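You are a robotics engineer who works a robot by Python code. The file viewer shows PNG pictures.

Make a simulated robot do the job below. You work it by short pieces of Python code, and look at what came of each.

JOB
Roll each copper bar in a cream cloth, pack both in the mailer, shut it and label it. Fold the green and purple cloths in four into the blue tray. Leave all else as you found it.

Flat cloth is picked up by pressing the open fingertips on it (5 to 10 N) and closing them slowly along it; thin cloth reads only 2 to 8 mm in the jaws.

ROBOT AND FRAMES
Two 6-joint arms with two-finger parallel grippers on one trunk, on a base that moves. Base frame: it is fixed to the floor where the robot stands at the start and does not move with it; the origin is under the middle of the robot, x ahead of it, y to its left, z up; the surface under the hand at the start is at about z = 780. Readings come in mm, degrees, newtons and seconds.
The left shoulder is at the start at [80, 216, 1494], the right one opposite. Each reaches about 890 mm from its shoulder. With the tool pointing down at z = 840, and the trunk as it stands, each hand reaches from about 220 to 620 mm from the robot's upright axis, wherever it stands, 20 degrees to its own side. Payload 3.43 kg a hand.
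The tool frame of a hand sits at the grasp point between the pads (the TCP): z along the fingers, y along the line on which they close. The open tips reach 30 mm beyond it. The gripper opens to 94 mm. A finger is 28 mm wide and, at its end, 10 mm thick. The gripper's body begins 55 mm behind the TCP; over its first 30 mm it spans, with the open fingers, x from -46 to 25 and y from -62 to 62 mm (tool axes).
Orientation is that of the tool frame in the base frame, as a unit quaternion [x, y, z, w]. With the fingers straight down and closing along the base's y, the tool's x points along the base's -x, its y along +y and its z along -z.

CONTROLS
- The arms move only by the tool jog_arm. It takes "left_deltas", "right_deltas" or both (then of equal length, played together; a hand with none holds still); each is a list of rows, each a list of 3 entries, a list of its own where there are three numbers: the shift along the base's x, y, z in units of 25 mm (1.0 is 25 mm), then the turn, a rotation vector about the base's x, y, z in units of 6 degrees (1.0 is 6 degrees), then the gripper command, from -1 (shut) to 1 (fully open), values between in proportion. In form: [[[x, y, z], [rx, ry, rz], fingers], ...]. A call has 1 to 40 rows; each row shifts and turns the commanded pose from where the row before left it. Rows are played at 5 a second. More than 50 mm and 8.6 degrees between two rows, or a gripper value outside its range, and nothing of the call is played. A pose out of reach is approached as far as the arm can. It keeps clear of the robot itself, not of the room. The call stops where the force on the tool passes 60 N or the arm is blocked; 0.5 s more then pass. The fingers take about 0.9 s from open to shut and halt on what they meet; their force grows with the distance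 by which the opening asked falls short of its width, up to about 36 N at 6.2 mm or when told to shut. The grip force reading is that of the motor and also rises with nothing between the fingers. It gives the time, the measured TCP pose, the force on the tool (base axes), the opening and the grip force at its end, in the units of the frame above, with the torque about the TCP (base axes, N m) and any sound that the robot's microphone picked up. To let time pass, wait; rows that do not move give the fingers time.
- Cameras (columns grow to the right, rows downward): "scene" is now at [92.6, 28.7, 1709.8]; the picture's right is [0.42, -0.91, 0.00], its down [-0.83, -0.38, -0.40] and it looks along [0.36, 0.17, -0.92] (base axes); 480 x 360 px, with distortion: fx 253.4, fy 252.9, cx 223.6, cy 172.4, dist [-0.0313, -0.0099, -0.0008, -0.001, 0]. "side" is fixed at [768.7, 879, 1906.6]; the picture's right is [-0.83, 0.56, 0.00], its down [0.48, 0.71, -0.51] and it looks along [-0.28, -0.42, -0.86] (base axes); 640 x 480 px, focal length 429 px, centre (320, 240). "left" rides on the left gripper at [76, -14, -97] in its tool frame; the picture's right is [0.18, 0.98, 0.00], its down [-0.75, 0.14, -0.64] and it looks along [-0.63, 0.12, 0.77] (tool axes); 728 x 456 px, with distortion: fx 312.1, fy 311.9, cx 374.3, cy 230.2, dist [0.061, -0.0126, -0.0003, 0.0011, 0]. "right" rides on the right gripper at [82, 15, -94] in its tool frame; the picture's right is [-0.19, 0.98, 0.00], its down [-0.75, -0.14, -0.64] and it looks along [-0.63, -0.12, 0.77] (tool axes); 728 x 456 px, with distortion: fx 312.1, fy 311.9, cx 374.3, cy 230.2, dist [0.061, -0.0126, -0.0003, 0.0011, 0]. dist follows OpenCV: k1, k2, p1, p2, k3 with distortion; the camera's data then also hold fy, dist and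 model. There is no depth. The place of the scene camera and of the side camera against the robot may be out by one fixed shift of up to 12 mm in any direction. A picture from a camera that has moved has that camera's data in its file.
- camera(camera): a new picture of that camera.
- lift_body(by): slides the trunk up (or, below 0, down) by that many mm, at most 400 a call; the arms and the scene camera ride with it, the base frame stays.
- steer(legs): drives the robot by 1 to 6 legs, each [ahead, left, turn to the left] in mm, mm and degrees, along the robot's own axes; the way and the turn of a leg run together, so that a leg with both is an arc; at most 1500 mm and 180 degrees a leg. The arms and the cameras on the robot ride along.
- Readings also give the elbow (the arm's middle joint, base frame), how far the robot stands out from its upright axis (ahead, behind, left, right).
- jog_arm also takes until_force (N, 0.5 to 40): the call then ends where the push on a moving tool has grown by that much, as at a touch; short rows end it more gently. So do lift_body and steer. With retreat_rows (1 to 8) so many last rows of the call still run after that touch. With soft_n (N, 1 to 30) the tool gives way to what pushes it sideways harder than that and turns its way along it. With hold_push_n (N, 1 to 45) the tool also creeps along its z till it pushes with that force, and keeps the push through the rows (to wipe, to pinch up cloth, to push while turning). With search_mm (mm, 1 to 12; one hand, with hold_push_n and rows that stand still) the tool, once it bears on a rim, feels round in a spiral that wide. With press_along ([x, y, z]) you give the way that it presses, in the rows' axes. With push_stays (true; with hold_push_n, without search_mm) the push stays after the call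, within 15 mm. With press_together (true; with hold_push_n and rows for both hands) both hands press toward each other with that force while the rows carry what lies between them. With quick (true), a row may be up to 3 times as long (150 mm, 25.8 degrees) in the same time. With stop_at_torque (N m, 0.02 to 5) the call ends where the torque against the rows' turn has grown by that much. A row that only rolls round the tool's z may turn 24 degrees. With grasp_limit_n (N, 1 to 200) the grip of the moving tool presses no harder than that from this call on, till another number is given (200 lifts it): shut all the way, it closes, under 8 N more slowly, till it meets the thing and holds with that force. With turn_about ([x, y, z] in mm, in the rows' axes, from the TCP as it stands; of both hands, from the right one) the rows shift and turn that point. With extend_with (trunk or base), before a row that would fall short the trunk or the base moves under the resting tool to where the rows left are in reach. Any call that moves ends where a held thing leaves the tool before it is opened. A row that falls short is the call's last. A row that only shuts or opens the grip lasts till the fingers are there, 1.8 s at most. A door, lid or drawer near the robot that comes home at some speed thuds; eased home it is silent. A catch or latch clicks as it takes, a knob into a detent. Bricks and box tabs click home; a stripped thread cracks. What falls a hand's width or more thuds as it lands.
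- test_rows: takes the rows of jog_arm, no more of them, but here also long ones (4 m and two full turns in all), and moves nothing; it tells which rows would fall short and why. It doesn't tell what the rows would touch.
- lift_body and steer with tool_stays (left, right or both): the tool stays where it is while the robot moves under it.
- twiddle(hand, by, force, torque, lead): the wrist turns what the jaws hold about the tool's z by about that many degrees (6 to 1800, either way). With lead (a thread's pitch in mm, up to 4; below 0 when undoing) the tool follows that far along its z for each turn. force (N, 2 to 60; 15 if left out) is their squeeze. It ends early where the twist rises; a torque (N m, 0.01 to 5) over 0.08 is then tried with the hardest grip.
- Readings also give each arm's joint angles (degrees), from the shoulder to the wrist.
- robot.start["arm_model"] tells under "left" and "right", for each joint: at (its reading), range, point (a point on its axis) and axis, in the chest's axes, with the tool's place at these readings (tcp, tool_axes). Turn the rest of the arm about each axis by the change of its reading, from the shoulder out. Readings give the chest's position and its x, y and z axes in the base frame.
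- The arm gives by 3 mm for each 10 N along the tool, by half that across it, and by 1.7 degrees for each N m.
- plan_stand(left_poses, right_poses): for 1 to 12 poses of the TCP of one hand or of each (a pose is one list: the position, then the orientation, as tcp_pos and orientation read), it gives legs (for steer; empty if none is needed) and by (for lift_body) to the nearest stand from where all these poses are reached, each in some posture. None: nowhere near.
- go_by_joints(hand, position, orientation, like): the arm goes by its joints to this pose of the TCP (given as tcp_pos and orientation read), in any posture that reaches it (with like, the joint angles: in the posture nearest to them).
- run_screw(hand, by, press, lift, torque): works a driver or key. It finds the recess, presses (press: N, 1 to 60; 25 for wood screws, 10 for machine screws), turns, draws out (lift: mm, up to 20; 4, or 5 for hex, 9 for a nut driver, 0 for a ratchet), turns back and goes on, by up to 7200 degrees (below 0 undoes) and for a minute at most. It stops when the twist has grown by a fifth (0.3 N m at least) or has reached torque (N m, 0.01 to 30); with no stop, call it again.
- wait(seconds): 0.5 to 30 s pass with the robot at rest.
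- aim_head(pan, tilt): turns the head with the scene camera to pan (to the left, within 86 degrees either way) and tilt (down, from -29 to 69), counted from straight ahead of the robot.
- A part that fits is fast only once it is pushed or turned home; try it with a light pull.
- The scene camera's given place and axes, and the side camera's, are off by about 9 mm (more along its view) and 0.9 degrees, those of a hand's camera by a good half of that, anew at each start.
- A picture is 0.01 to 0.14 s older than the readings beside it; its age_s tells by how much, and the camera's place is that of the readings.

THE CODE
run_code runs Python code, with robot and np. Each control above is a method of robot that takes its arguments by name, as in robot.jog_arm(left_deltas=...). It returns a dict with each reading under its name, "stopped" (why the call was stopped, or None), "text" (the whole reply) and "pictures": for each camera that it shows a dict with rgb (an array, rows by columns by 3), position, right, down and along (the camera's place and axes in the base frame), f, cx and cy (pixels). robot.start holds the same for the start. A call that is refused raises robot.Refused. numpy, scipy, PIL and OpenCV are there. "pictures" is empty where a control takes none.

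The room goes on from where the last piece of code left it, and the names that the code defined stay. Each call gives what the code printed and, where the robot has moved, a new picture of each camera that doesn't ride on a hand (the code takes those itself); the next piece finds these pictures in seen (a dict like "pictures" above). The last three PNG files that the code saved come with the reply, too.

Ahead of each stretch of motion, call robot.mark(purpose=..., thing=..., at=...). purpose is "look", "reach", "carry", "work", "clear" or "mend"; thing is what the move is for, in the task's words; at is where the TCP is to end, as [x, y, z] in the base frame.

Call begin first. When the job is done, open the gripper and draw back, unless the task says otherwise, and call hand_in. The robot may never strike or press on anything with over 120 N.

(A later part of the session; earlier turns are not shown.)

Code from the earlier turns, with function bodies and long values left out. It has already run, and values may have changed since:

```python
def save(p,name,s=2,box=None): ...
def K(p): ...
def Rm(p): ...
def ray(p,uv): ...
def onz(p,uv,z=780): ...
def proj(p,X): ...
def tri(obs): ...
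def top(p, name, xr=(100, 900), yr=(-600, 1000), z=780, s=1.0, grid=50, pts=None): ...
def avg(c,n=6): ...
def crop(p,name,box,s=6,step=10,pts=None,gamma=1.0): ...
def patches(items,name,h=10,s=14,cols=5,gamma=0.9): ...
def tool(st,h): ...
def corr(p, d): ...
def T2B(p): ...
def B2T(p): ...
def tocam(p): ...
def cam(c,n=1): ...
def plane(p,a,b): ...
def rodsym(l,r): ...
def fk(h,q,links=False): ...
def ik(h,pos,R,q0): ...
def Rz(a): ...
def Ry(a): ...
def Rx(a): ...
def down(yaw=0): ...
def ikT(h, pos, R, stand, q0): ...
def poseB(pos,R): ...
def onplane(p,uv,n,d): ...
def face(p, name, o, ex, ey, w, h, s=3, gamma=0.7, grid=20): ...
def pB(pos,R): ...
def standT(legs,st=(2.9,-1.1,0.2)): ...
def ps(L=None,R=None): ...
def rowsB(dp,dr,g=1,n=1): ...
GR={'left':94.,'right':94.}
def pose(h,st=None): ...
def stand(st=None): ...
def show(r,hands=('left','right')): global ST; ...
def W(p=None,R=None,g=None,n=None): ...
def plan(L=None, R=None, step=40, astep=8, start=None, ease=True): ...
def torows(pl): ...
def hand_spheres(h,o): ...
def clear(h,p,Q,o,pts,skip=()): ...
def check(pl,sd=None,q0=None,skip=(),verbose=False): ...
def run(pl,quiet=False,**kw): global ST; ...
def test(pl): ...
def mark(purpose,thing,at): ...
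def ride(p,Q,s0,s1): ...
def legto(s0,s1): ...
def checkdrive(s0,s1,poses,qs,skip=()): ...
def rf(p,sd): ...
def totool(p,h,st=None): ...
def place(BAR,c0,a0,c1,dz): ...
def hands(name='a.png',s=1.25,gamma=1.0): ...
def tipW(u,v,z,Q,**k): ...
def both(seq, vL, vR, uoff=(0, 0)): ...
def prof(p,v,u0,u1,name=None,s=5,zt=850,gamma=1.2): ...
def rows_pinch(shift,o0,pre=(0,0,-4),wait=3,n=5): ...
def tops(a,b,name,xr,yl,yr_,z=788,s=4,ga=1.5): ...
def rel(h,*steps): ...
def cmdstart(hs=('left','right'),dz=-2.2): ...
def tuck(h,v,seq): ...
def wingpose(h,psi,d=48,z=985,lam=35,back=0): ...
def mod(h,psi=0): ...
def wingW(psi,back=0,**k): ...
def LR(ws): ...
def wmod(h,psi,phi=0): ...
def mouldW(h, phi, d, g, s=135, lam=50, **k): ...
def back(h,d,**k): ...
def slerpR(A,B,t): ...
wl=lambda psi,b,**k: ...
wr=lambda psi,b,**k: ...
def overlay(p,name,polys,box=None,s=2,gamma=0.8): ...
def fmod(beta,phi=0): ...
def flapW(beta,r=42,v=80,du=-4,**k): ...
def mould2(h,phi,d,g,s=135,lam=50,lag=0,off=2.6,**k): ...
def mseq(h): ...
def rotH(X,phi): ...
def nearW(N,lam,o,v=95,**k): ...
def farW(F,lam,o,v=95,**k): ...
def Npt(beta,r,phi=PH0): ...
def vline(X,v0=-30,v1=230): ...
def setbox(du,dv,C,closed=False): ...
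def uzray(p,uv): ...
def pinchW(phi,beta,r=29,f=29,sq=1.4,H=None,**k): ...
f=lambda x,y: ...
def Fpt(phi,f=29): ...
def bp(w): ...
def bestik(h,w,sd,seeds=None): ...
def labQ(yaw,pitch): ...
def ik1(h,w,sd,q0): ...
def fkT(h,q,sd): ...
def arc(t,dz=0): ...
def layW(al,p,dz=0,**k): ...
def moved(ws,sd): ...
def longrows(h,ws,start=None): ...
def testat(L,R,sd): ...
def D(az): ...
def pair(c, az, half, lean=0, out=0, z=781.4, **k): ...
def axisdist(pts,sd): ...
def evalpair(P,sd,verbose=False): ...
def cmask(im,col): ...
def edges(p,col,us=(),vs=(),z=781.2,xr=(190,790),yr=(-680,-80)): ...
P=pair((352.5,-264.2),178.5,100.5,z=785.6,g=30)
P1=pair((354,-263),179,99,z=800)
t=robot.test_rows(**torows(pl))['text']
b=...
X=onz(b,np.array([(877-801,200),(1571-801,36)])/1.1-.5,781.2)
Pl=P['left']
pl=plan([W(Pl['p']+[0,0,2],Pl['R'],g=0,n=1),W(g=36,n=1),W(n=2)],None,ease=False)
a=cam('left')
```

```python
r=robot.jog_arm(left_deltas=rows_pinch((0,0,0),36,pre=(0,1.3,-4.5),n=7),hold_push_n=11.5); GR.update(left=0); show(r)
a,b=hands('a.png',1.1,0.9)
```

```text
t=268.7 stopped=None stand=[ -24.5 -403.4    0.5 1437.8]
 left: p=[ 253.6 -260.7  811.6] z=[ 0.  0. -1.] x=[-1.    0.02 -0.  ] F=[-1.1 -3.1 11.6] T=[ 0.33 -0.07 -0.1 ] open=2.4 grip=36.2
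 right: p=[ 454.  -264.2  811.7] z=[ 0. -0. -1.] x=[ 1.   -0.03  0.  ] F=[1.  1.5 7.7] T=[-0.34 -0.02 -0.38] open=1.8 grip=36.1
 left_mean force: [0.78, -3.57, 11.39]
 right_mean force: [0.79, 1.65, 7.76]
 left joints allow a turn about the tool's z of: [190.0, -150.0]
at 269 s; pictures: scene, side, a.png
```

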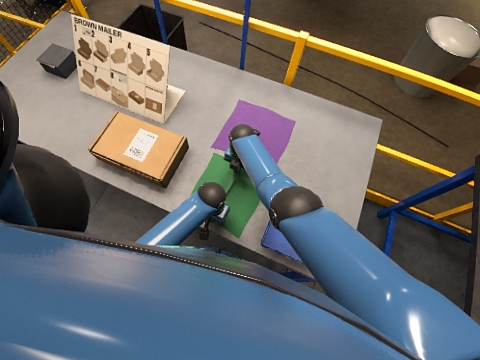

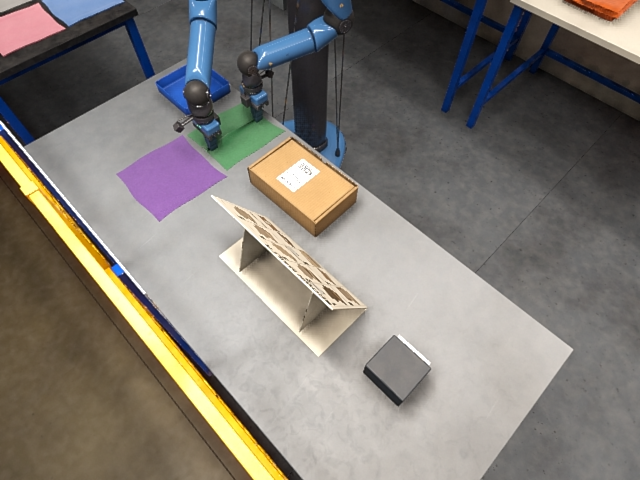

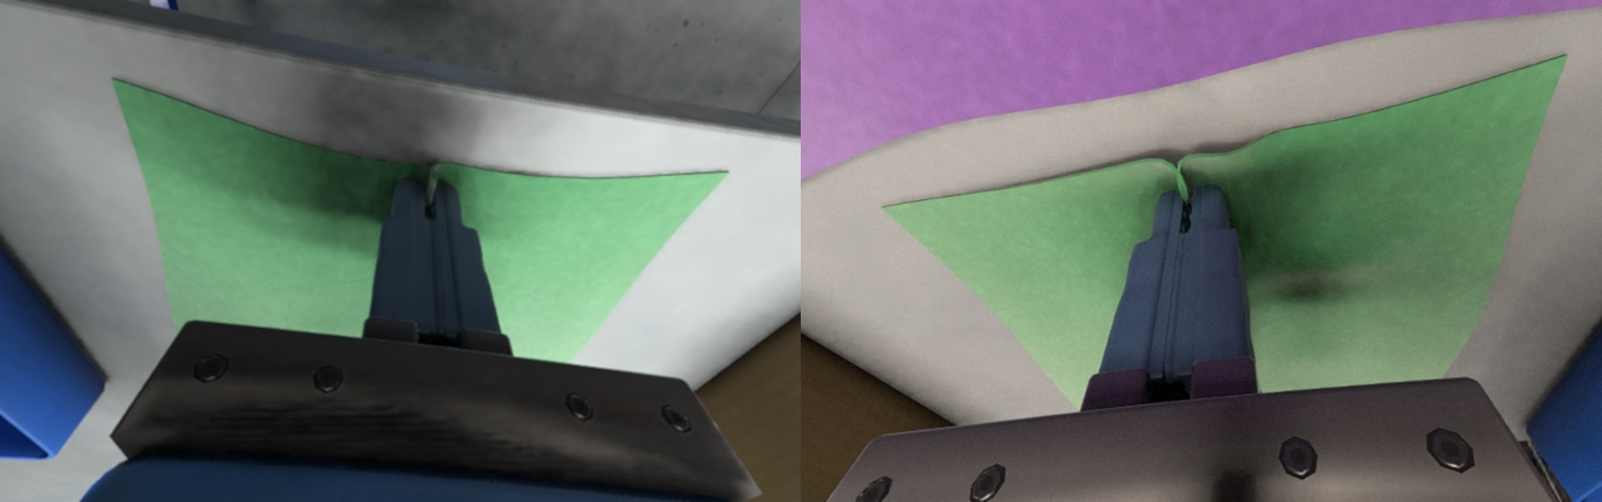

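```python
X=onz(a,np.array([(113,78),(727,172)])/1.1-.5,781.2); print(X.round(1),X.mean(0),pose('left')[0])
X=onz(b,np.array([(883-801,207),(1566-801,55)])/1.1-.5,781.2); print(X.round(1),X.mean(0),pose('right')[0])
def LRp(seq): return [x['left'] for x in seq],[x['right'] for x in seq]
up=[pair((354,-262),179,100.5,z=812),pair((356,-255),179.5,100.8,z=860,lean=-3),pair((358,-238),180,101,z=905,lean=-5)]
pl=plan(*LRp(up),step=22,start=cmdstart(dz=-2)); q=check(pl); test(pl)
```

```text
[[ 221.6 -365.7  781.2]
 [ 220.4 -151.3  781.2]] [ 221.   -258.48  781.2 ] [ 253.63 -260.74  811.6 ]
[[ 482.1 -152.8  781.2]
 [ 483.6 -374.6  781.2]] [ 482.84 -263.71  781.2 ] [ 454.04 -264.16  811.7 ]
rows 8 clear {'left': (81, 'table', 'hand', 0), 'right': (81, 'table', 'hand', 0)} ik err {'left': 0, 'right': 0} jump {'left': 4, 'right': 9} hands apart (53, 6) q end {'left': [-20.0, -22.0, 0.0, 128.0, -5.0, -108.0, 18.0], 'right': [-41.0, 31.0, 0.0, 64.0, 4.0, -92.0, -138.0]}
every row is in reach
at 269 s; pictures: scene, side
```

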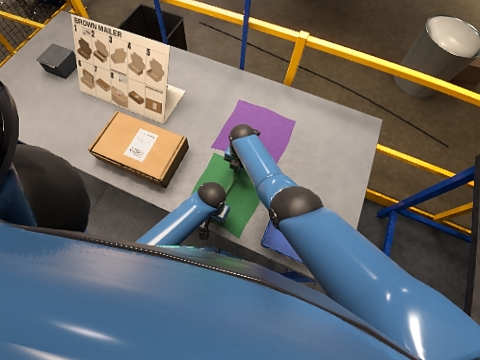

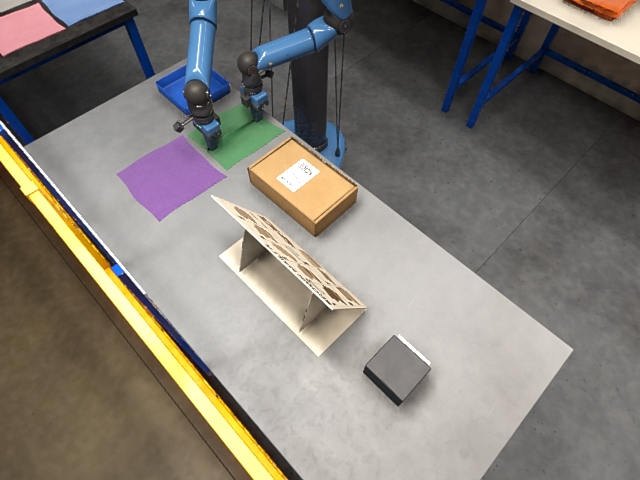

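```python
up=[pair((354,-262),179,100.5,z=812),pair((355,-258),179.5,100.8,z=860,lean=-3),pair((356,-246),180,101,z=902,lean=-5)]
pl=plan(*LRp(up),step=20,start=cmdstart(dz=-2)); mark('work','green cloth',up[-1]['right']['p']); r=run(pl)
a,b=hands('a.png',1.1,0.9); s=cam('side'); crop(s,'b.png',(160,50,310,190),s=6,step=0)
```

```text
t=271.4 stopped=None stand=[ -22.8 -402.8    0.5 1437.8]
 left: p=[ 254.1 -248.1  931. ] z=[-0.    0.09 -1.  ] x=[-1.  0.  0.] F=[ 2.3 -4.1  2.6] T=[ 0.49  0.18 -0.11] open=2.4 grip=36.1
 right: p=[ 455.2 -250.1  930. ] z=[-0.    0.08 -1.  ] x=[ 1.  0. -0.] F=[ 1.1  0.9 -2. ] T=[-0.31  0.15 -0.26] open=1.8 grip=36.4
 left joints allow a turn about the tool's z of: [190.0, -150.0]
 right joints allow a turn about the tool's z of: [310.0, -30.0]
at 273 s; pictures: scene, side, a.png, b.png
```

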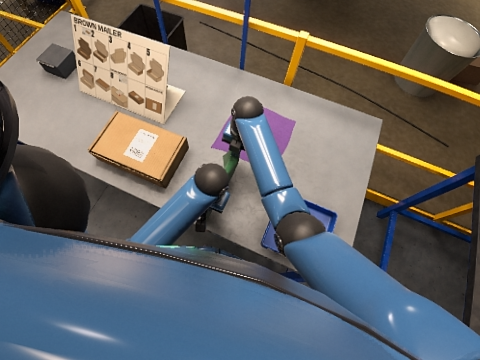

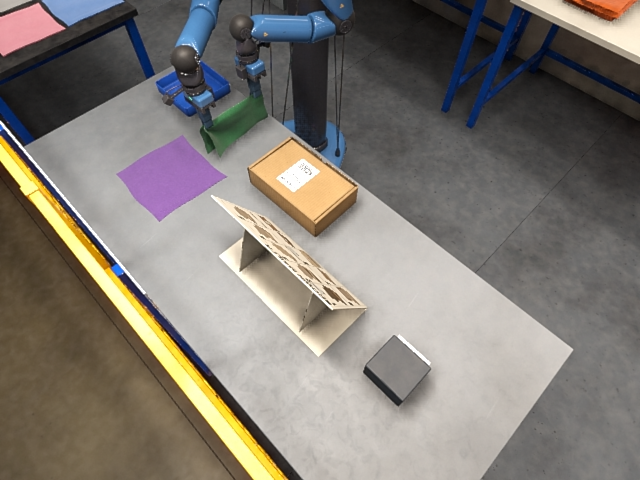

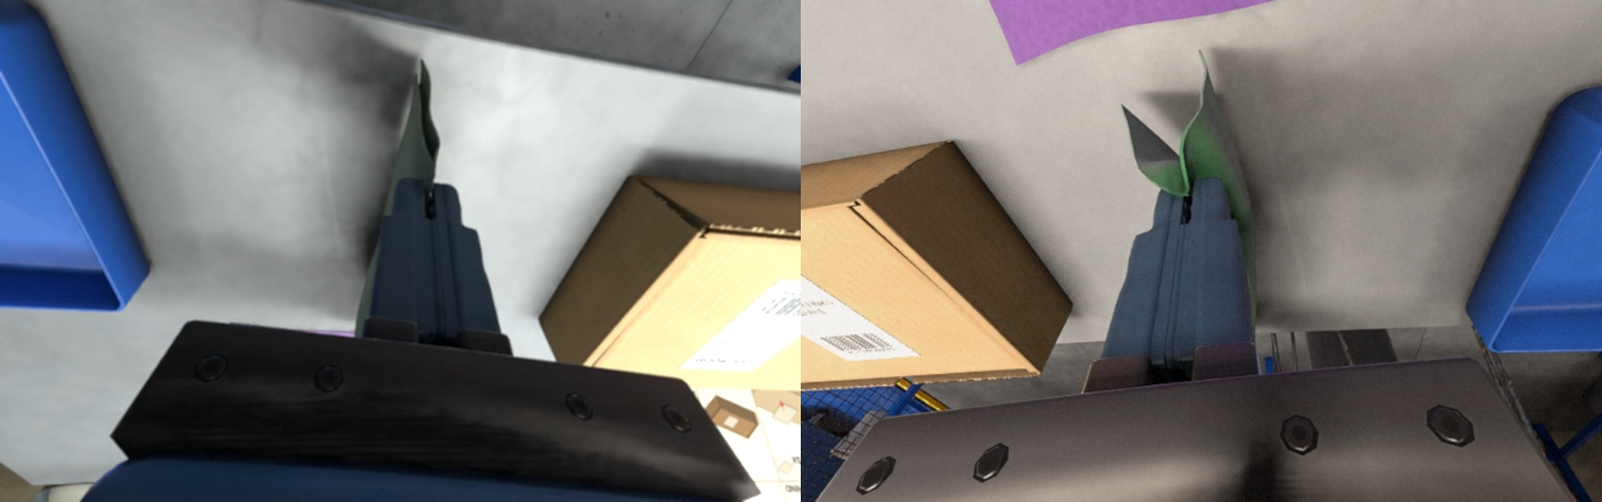

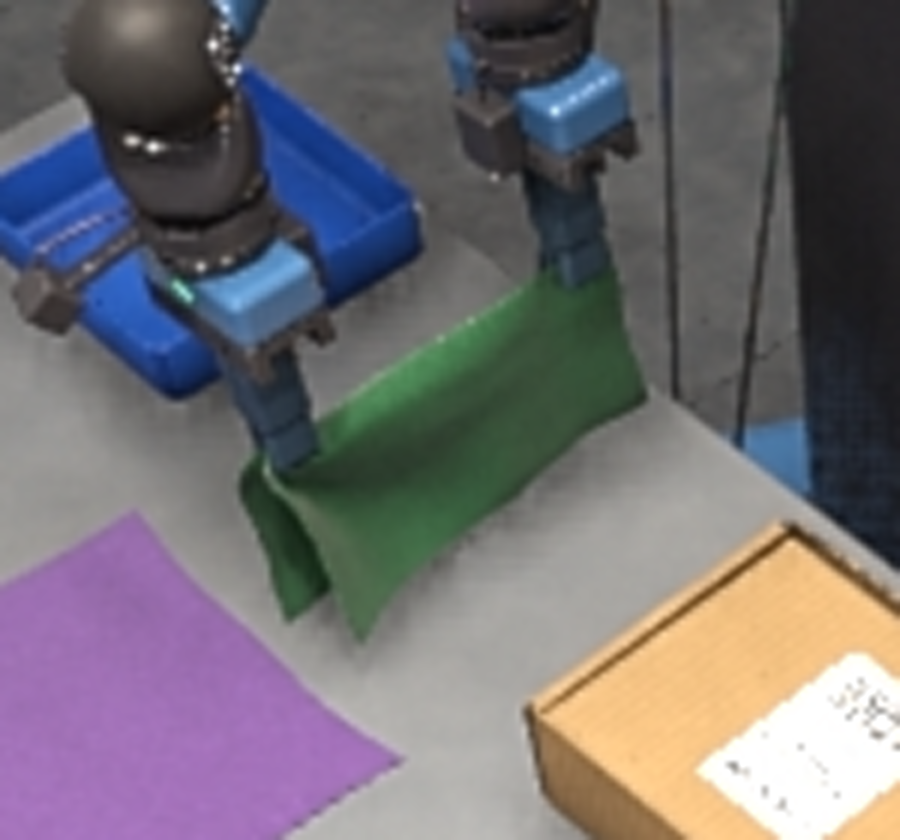

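```python
dn=[pair((356,v_),180,101,z=z_,lean=l_) for v_,z_,l_ in ((-262,888,-7),(-294,864,-10),(-326,836,-12),(-352,809,-13),(-369,790.5,-14))]
pl=plan(*LRp(dn),step=20); q=check(pl); t=robot.test_rows(**torows(pl))['text']; print(t)
if 'every row' in t:
    r=run(pl); a,b=hands('a.png',1.1,0.9); s=cam('side'); crop(s,'b.png',(160,50,310,190),s=6,step=0)
```

```text
rows 11 clear {'left': (39, 'tray', 'hand', 11), 'right': (40, 'tray', 'hand', 11)} ik err {'left': 0, 'right': 0} jump {'left': 5, 'right': 2} hands apart (16, 11) q end {'left': [-51.0, -6.0, 0.0, 93.0, -9.0, -97.0, 50.0], 'right': [-25.0, 16.0, 0.0, 67.0, 13.0, -76.0, -157.0]}
every row is in reach
t=275.3 stopped=None stand=[ -23.2 -402.9    0.5 1437.8]
 left: p=[ 254.6 -375.9  819.6] z=[-0.    0.24 -0.97] x=[-1.  0.  0.] F=[ 2.3 -4.4  3.4] T=[ 0.43  0.15 -0.04] open=2.4 grip=35.8
 right: p=[ 456.4 -376.1  820.4] z=[ 0.    0.25 -0.97] x=[1. 0. 0.] F=[1.7 2.1 0.5] T=[-0.3   0.2  -0.01] open=1.8 grip=36.2
 left joints allow a turn about the tool's z of: [220.0, -120.0]
 right joints allow a turn about the tool's z of: [330.0, -10.0]
at 275 s; pictures: scene, side, a.png, b.png
```

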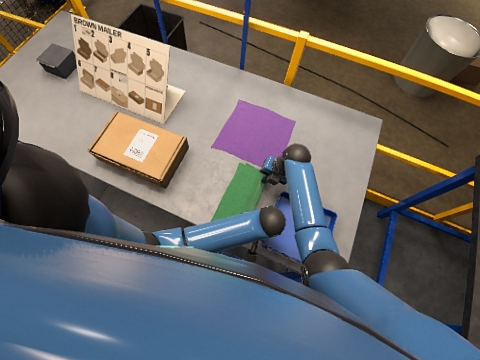

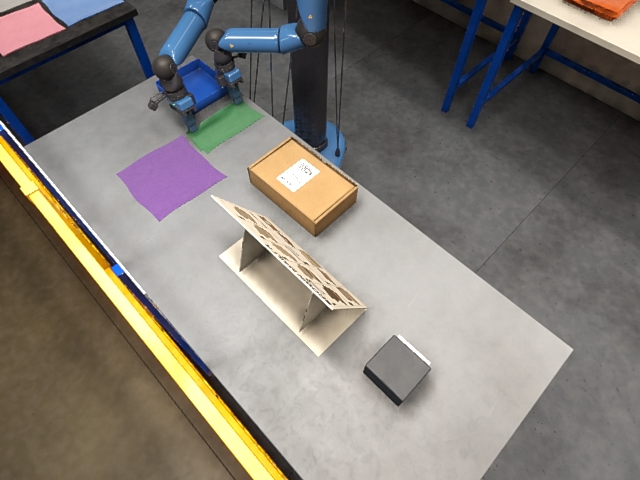

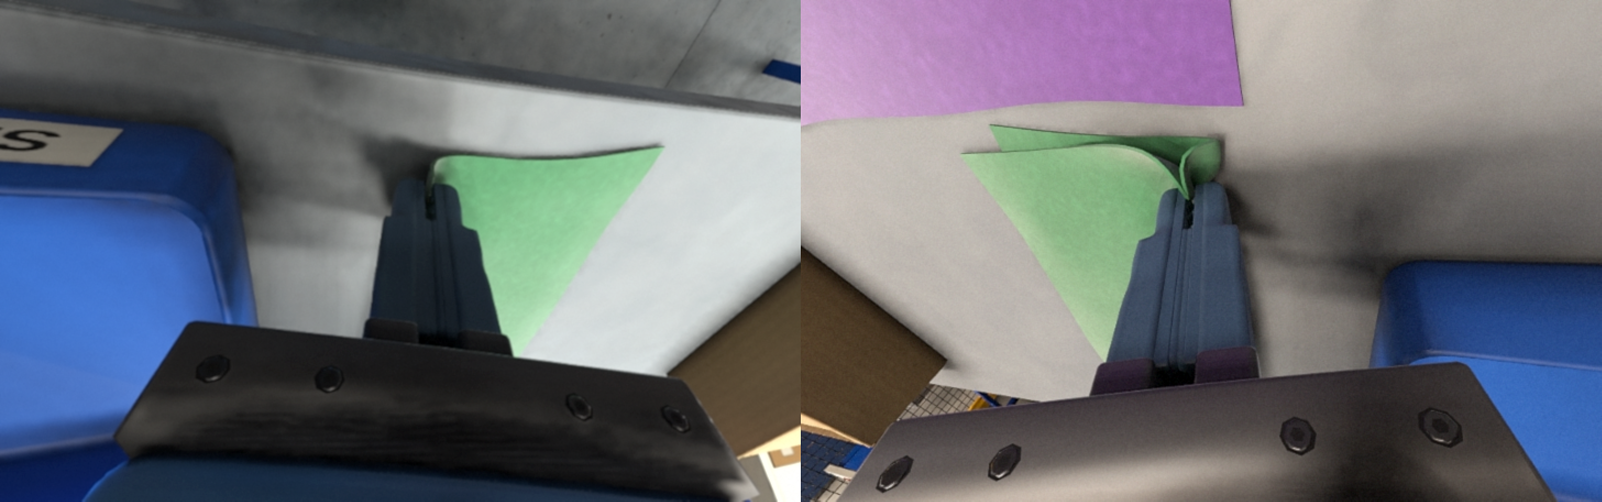

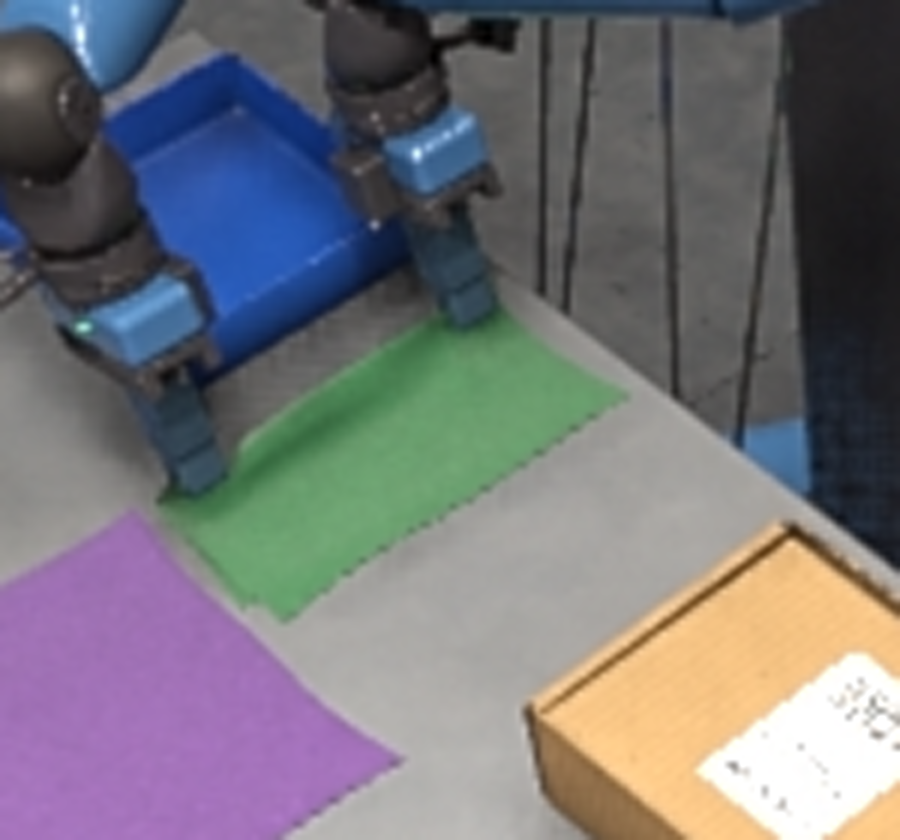

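```python
rl=[pair((356,-374),180,101,z=791,lean=-14,g=26,n=1),pair((356,-380),180,101,z=792,lean=-14,n=2)]
pl=plan(*LRp(rl),ease=False); mark('clear','green cloth',[356,-370,850]); r=run(pl,quiet=True); print(r['left_opening'],r['right_opening'])
tr=[pair((356,-386),180,101,z=812,lean=-12,g=30,n=1.5),pair((356,-362),160,98,z=830,lean=-7,out=1,g=36),pair((356,-335),128,78,z=832,lean=-2,out=4,g=40),pair((355,-322),90,54,z=822,out=7)]
pl=plan(*LRp(tr)); q=check(pl); t=robot.test_rows(**torows(pl))['text']; print(t)
if 'every row' in t:
    mark('reach','green cloth',tr[-1]['right']['p']); r=run(pl); a,b=hands('a.png',1.1,0.9); s=cam('side'); crop(s,'b.png',(160,50,310,190),s=6,step=0)
    tops(a,b,'c.png',(190,520),(-430,-210),(-430,-210),z=782.5,s=3,ga=1)
```

```text
26.5 25.8
rows 15 clear {'left': (17, 'tray', 'finger', 0), 'right': (16, 'tray', 'finger', 6)} ik err {'left': 0, 'right': 0} jump {'left': 13, 'right': 9} hands apart (7, 2) q end {'left': [-10.0, -8.0, 0.0, 101.0, 7.0, -92.0, -80.0], 'right': [-35.0, 1.0, 0.0, 91.0, 6.0, -89.0, -54.0]}
every row is in reach
t=279.7 stopped=None stand=[ -22.9 -402.8    0.5 1437.8]
 left: p=[ 355.  -264.5  851.4] z=[-0.   -0.13 -0.99] x=[-0.    0.99 -0.13] F=[-0.9 -6.4  4. ] T=[ 0.8  -0.07  0.05] open=40.2 grip=0.0
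 right: p=[ 355.3 -379.1  851.7] z=[-0.    0.12 -0.99] x=[ 0.   -0.99 -0.12] F=[ 0.4  1.1 -0.3] T=[-0.28  0.19 -0.26] open=39.8 grip=0.0
 left joints allow a turn about the tool's z of: [90.0, -250.0]
 right joints allow a turn about the tool's z of: [220.0, -110.0]
at 280 s; pictures: scene, side, a.png, b.png, c.png
```

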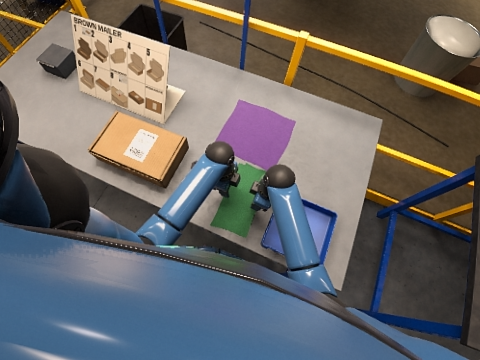

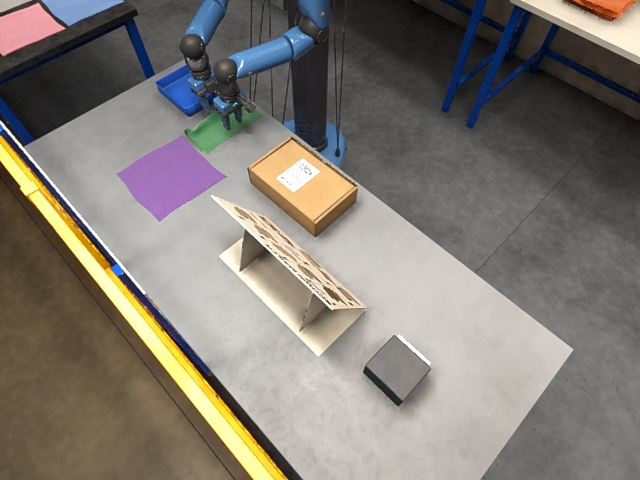

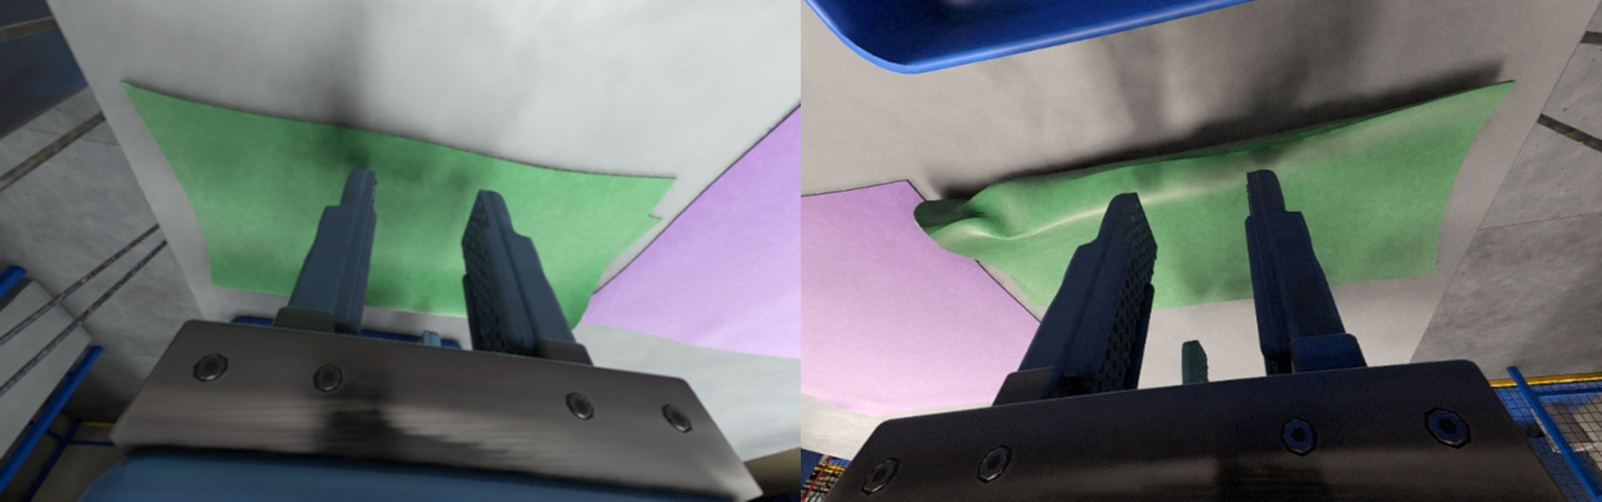

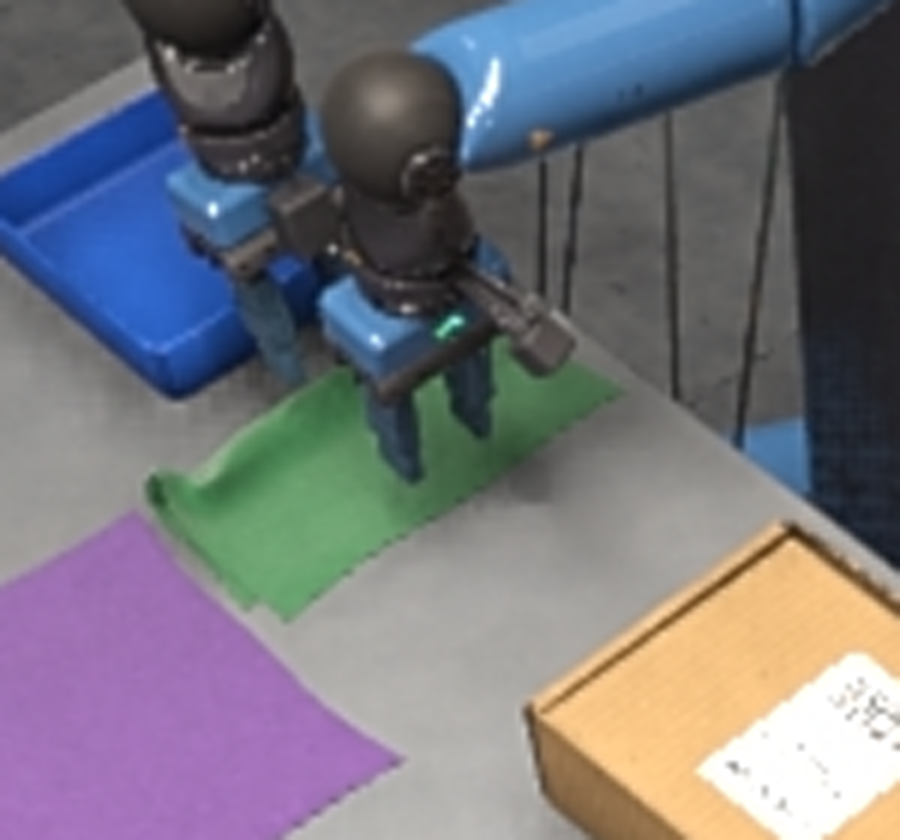

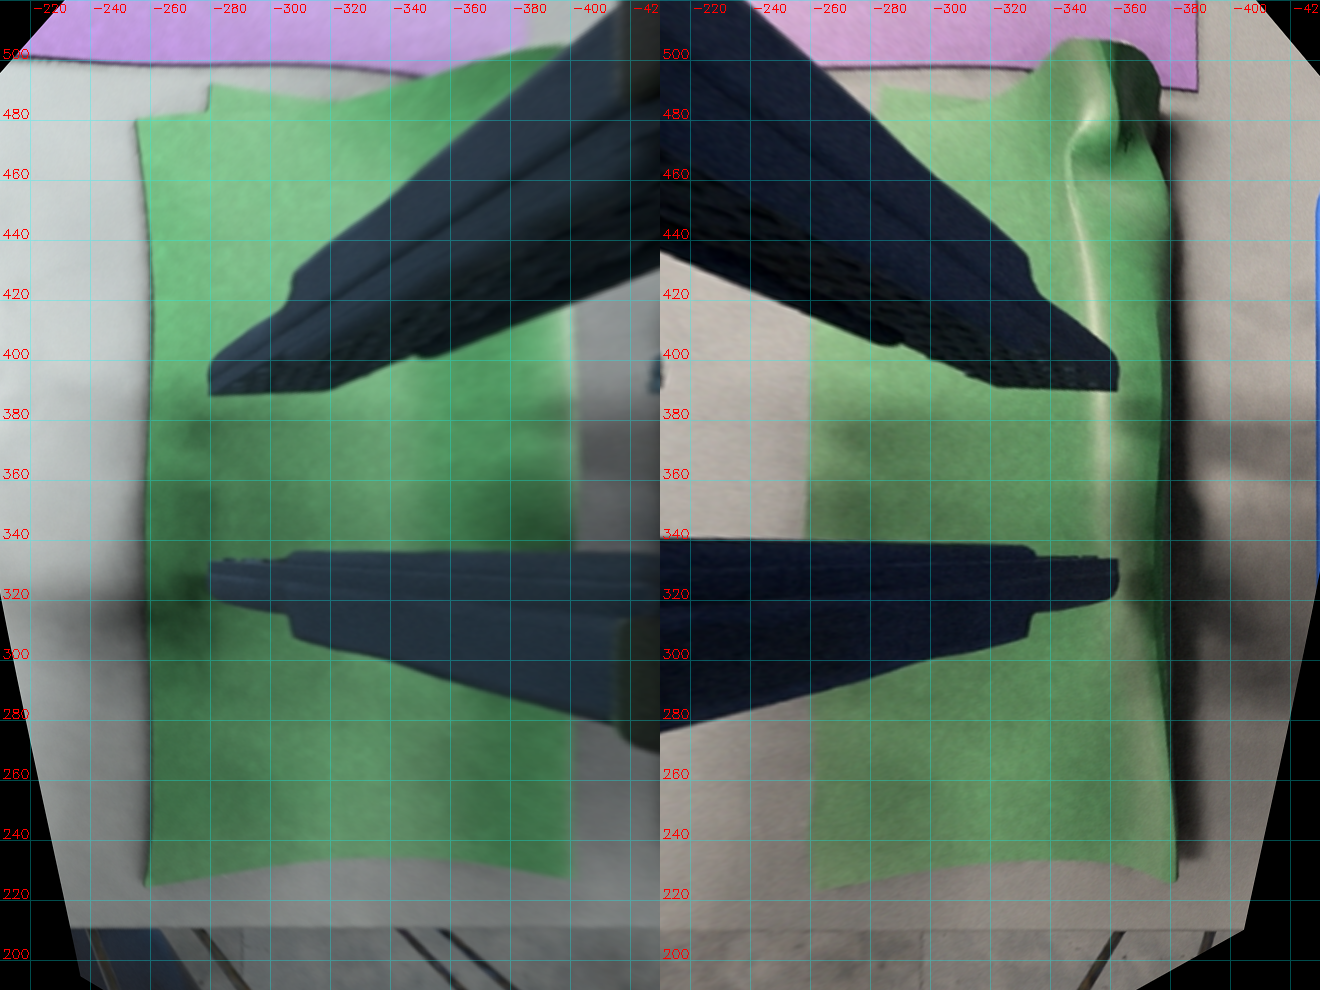

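```python
crop(b,'a.png',(80,130,280,290),s=6,step=0,gamma=.7); sc=cam('scene'); crop(sc,'b.png',(200,145,290,245),s=9,step=0,gamma=.8); crop(s,'c.png',(175,110,235,160),s=16,step=0)
```

```text
at 280 s; pictures: a.png, b.png, c.png
```

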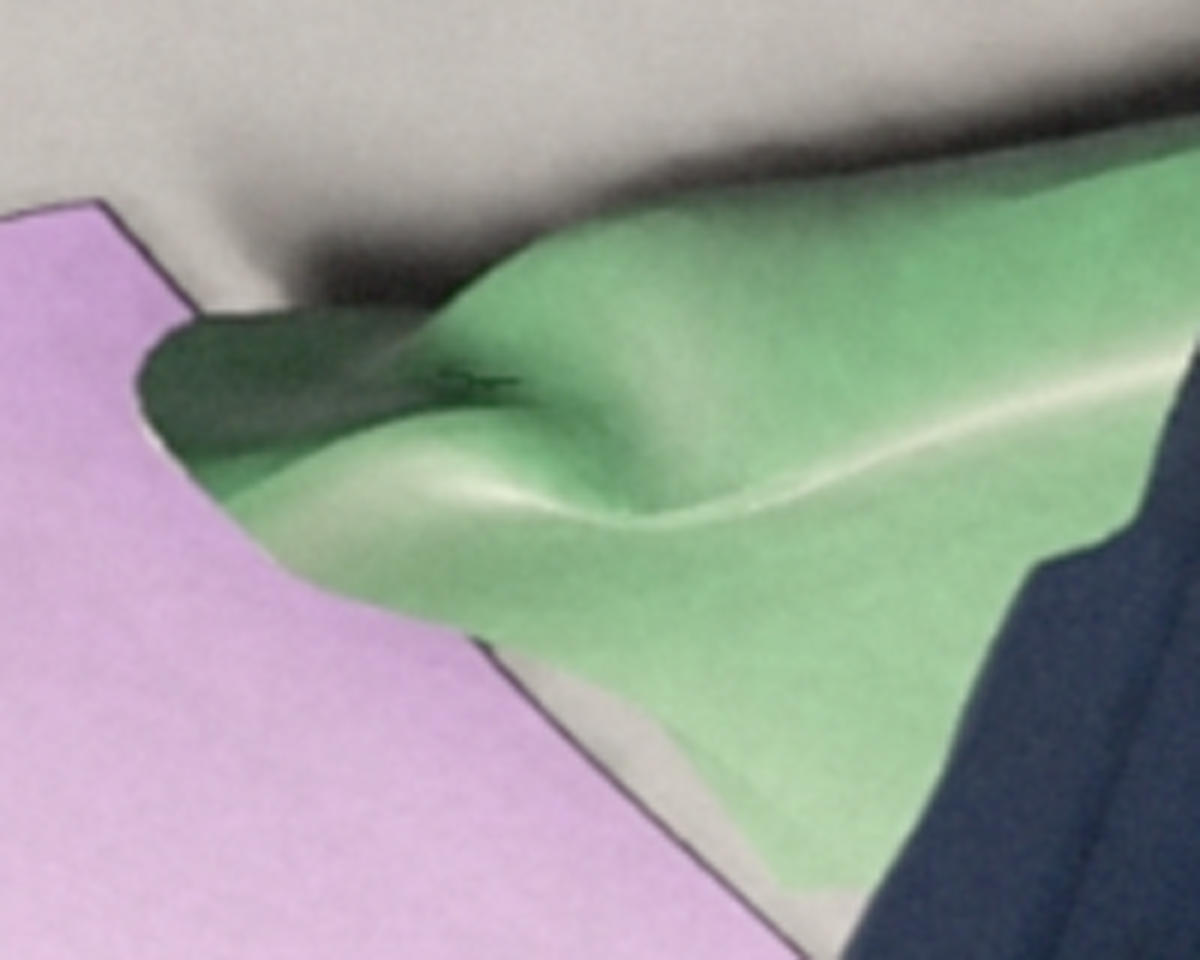

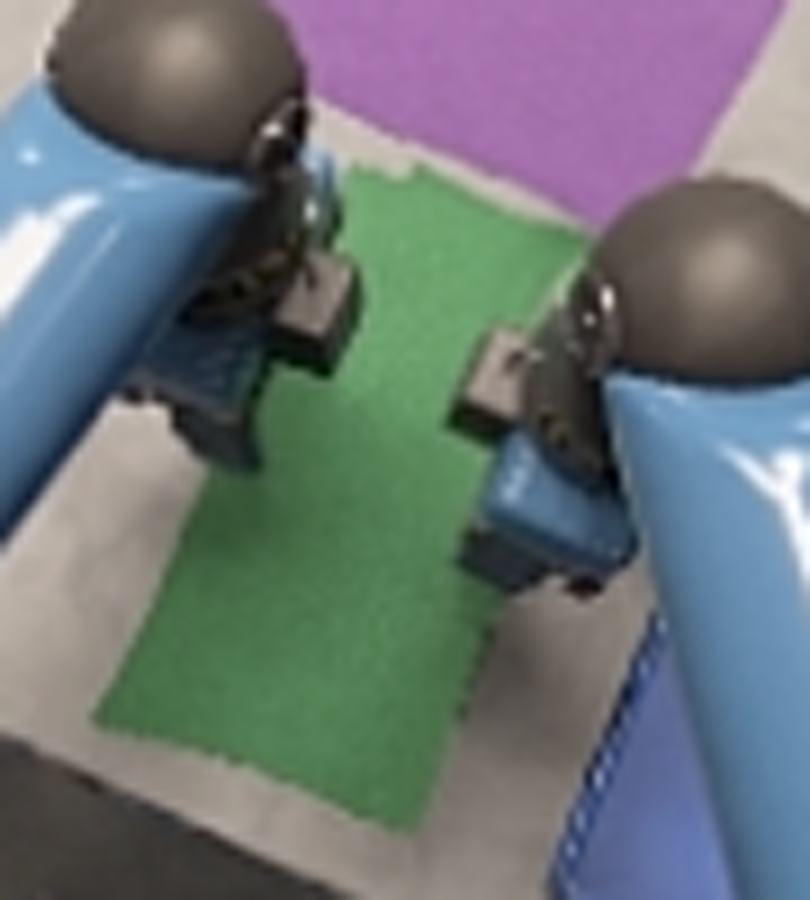

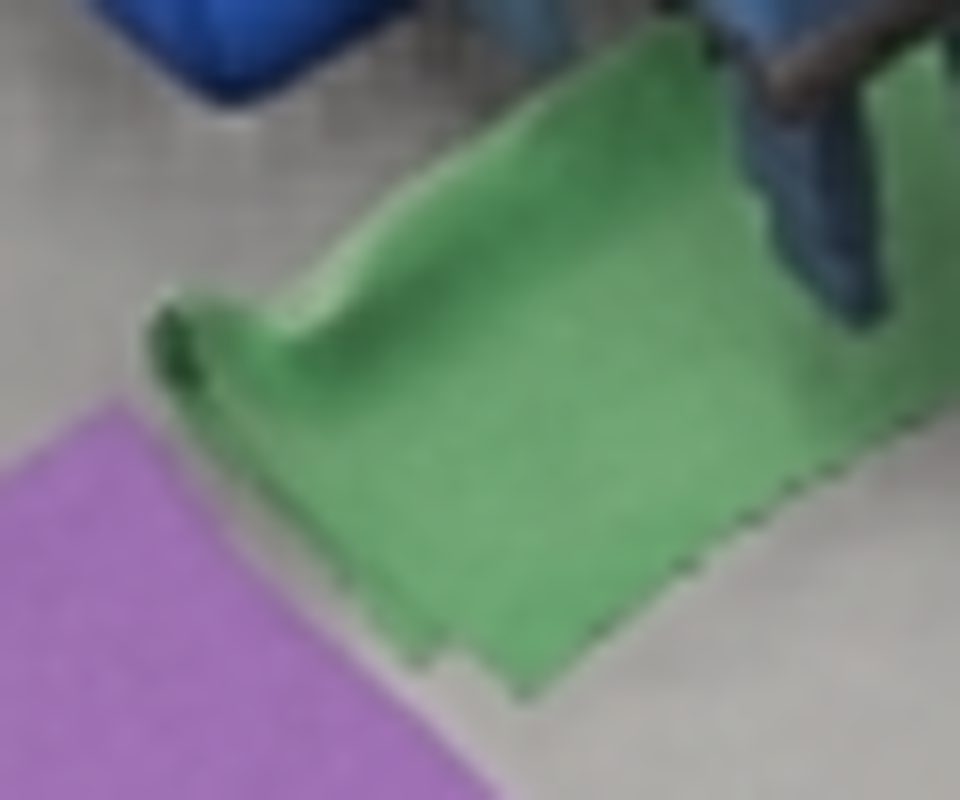

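```python
P=pair((357.5,-326),90.5,47,z=788.6,out=7,g=40)
pl=plan([P['left']],[P['right']],step=14); q=check(pl); t=robot.test_rows(**torows(pl))['text']; print(t)
if 'every row' in t:
    r=run(pl)
    r=robot.jog_arm(left_deltas=rows_pinch((0,0,0),40,pre=(0,0,-5),n=7),right_deltas=rows_pinch((0,0,0),40,pre=(0,0,-5),n=7),hold_push_n=12.5); GR.update(left=0,right=0); show(r)
    a,b=hands('a.png',1.1,0.9)
```

```text
rows 5 clear {'left': (91, 'table', 'hand', 5), 'right': (46, 'tray', 'finger', 4)} ik err {'left': 0, 'right': 0} jump {'left': 2, 'right': 2} hands apart (19, 5) q end {'left': [-12.0, -7.0, 0.0, 94.0, 7.0, -86.0, -78.0], 'right': [-35.0, 3.0, 0.0, 84.0, 6.0, -83.0, -55.0]}
every row is in reach
t=281.1 stopped=None stand=[ -22.7 -403.     0.5 1437.8]
 left: p=[ 357.8 -275.3  818.4] z=[ 0.   -0.12 -0.99] x=[-0.    0.99 -0.12] F=[ 1.1 -8.8  3.6] T=[1.14 0.14 0.  ] open=40.2 grip=0.0
 right: p=[ 358.2 -377.2  818.8] z=[-0.    0.12 -0.99] x=[ 0.01 -0.99 -0.12] F=[-0.2  1.4 -0.3] T=[-0.32  0.13 -0.18] open=39.8 grip=0.1
 left joints allow a turn about the tool's z of: [90.0, -250.0]
 right joints allow a turn about the tool's z of: [220.0, -110.0]
t=283.9 stopped=stopped in row 7 (right hand): the held thing left the tool; the commanded pose is now the measured one stand=[ -22.5 -402.7    0.5 1437.5]
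 left: p=[ 358.5 -276.1  814. ] z=[ 0.   -0.11 -0.99] x=[-0.    0.99 -0.11] F=[ 1.6 -5.1  7.2] T=[ 0.68  0.21 -0.07] open=20.2 grip=0.2
 right: p=[ 359.9 -375.4  813.1] z=[ 0.01  0.12 -0.99] x=[ 0.01 -0.99 -0.12] F=[-0.9  1.4  1.5] T=[-0.29  0.02 -0.22] open=19.7 grip=0.0
 left_mean force: [2.28, -4.19, 11.78]
 right_mean force: [0.44, 0.53, 12.82]
 left joints allow a turn about the tool's z of: [90.0, -250.0]
 right joints allow a turn about the tool's z of: [220.0, -110.0]
 stopped in row 7 (right hand): the held thing left the tool; the commanded pose is now the measured one
at 284 s; pictures: scene, side, a.png
```

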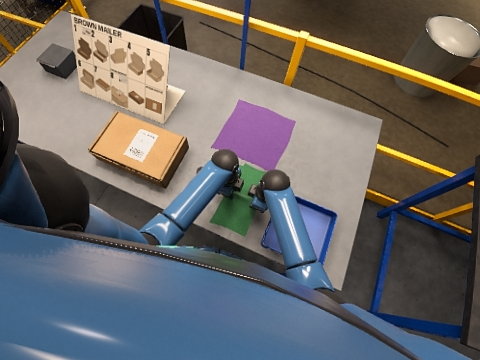

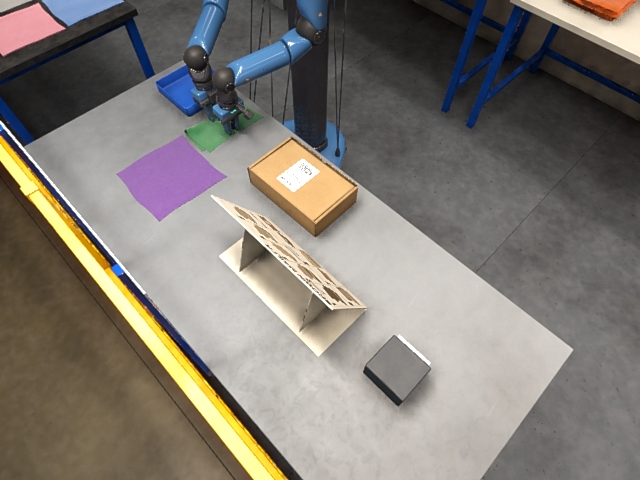

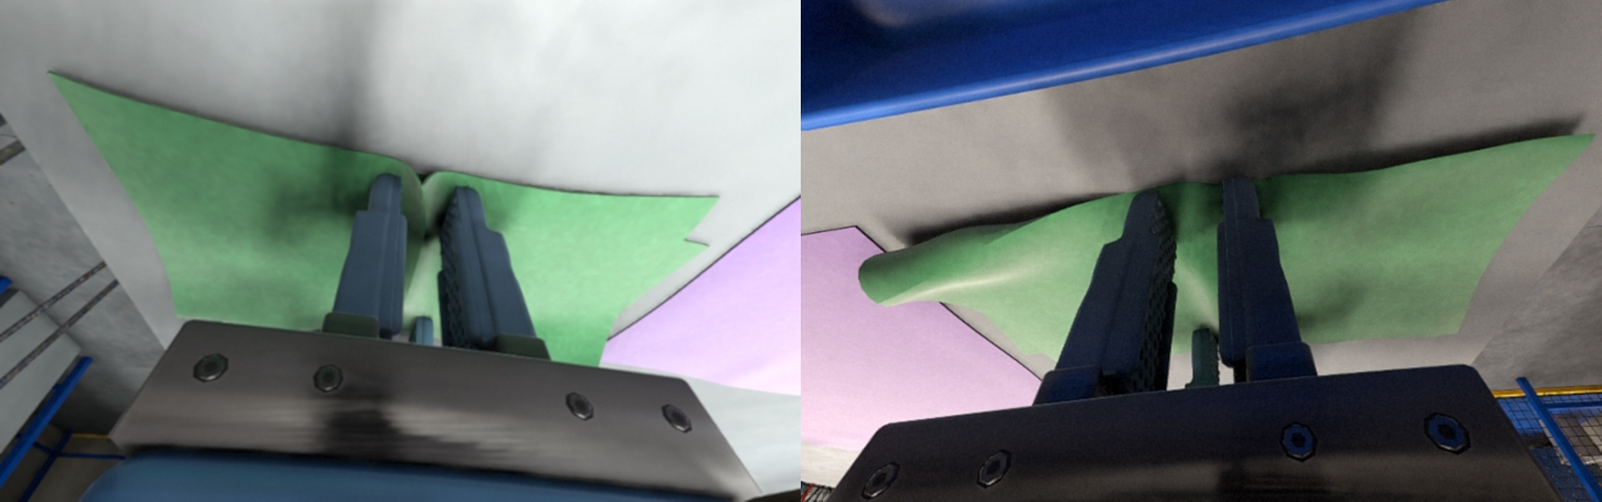

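```python
tops(a,b,'c.png',(190,520),(-430,-210),(-430,-210),z=782.5,s=3,ga=1)
crop(a,'a.png',(300,110,480,320),s=5,step=0,gamma=.6); crop(b,'b.png',(270,110,450,360),s=4.5,step=0,gamma=.55)
```

```text
at 284 s; pictures: c.png, a.png, b.png
```

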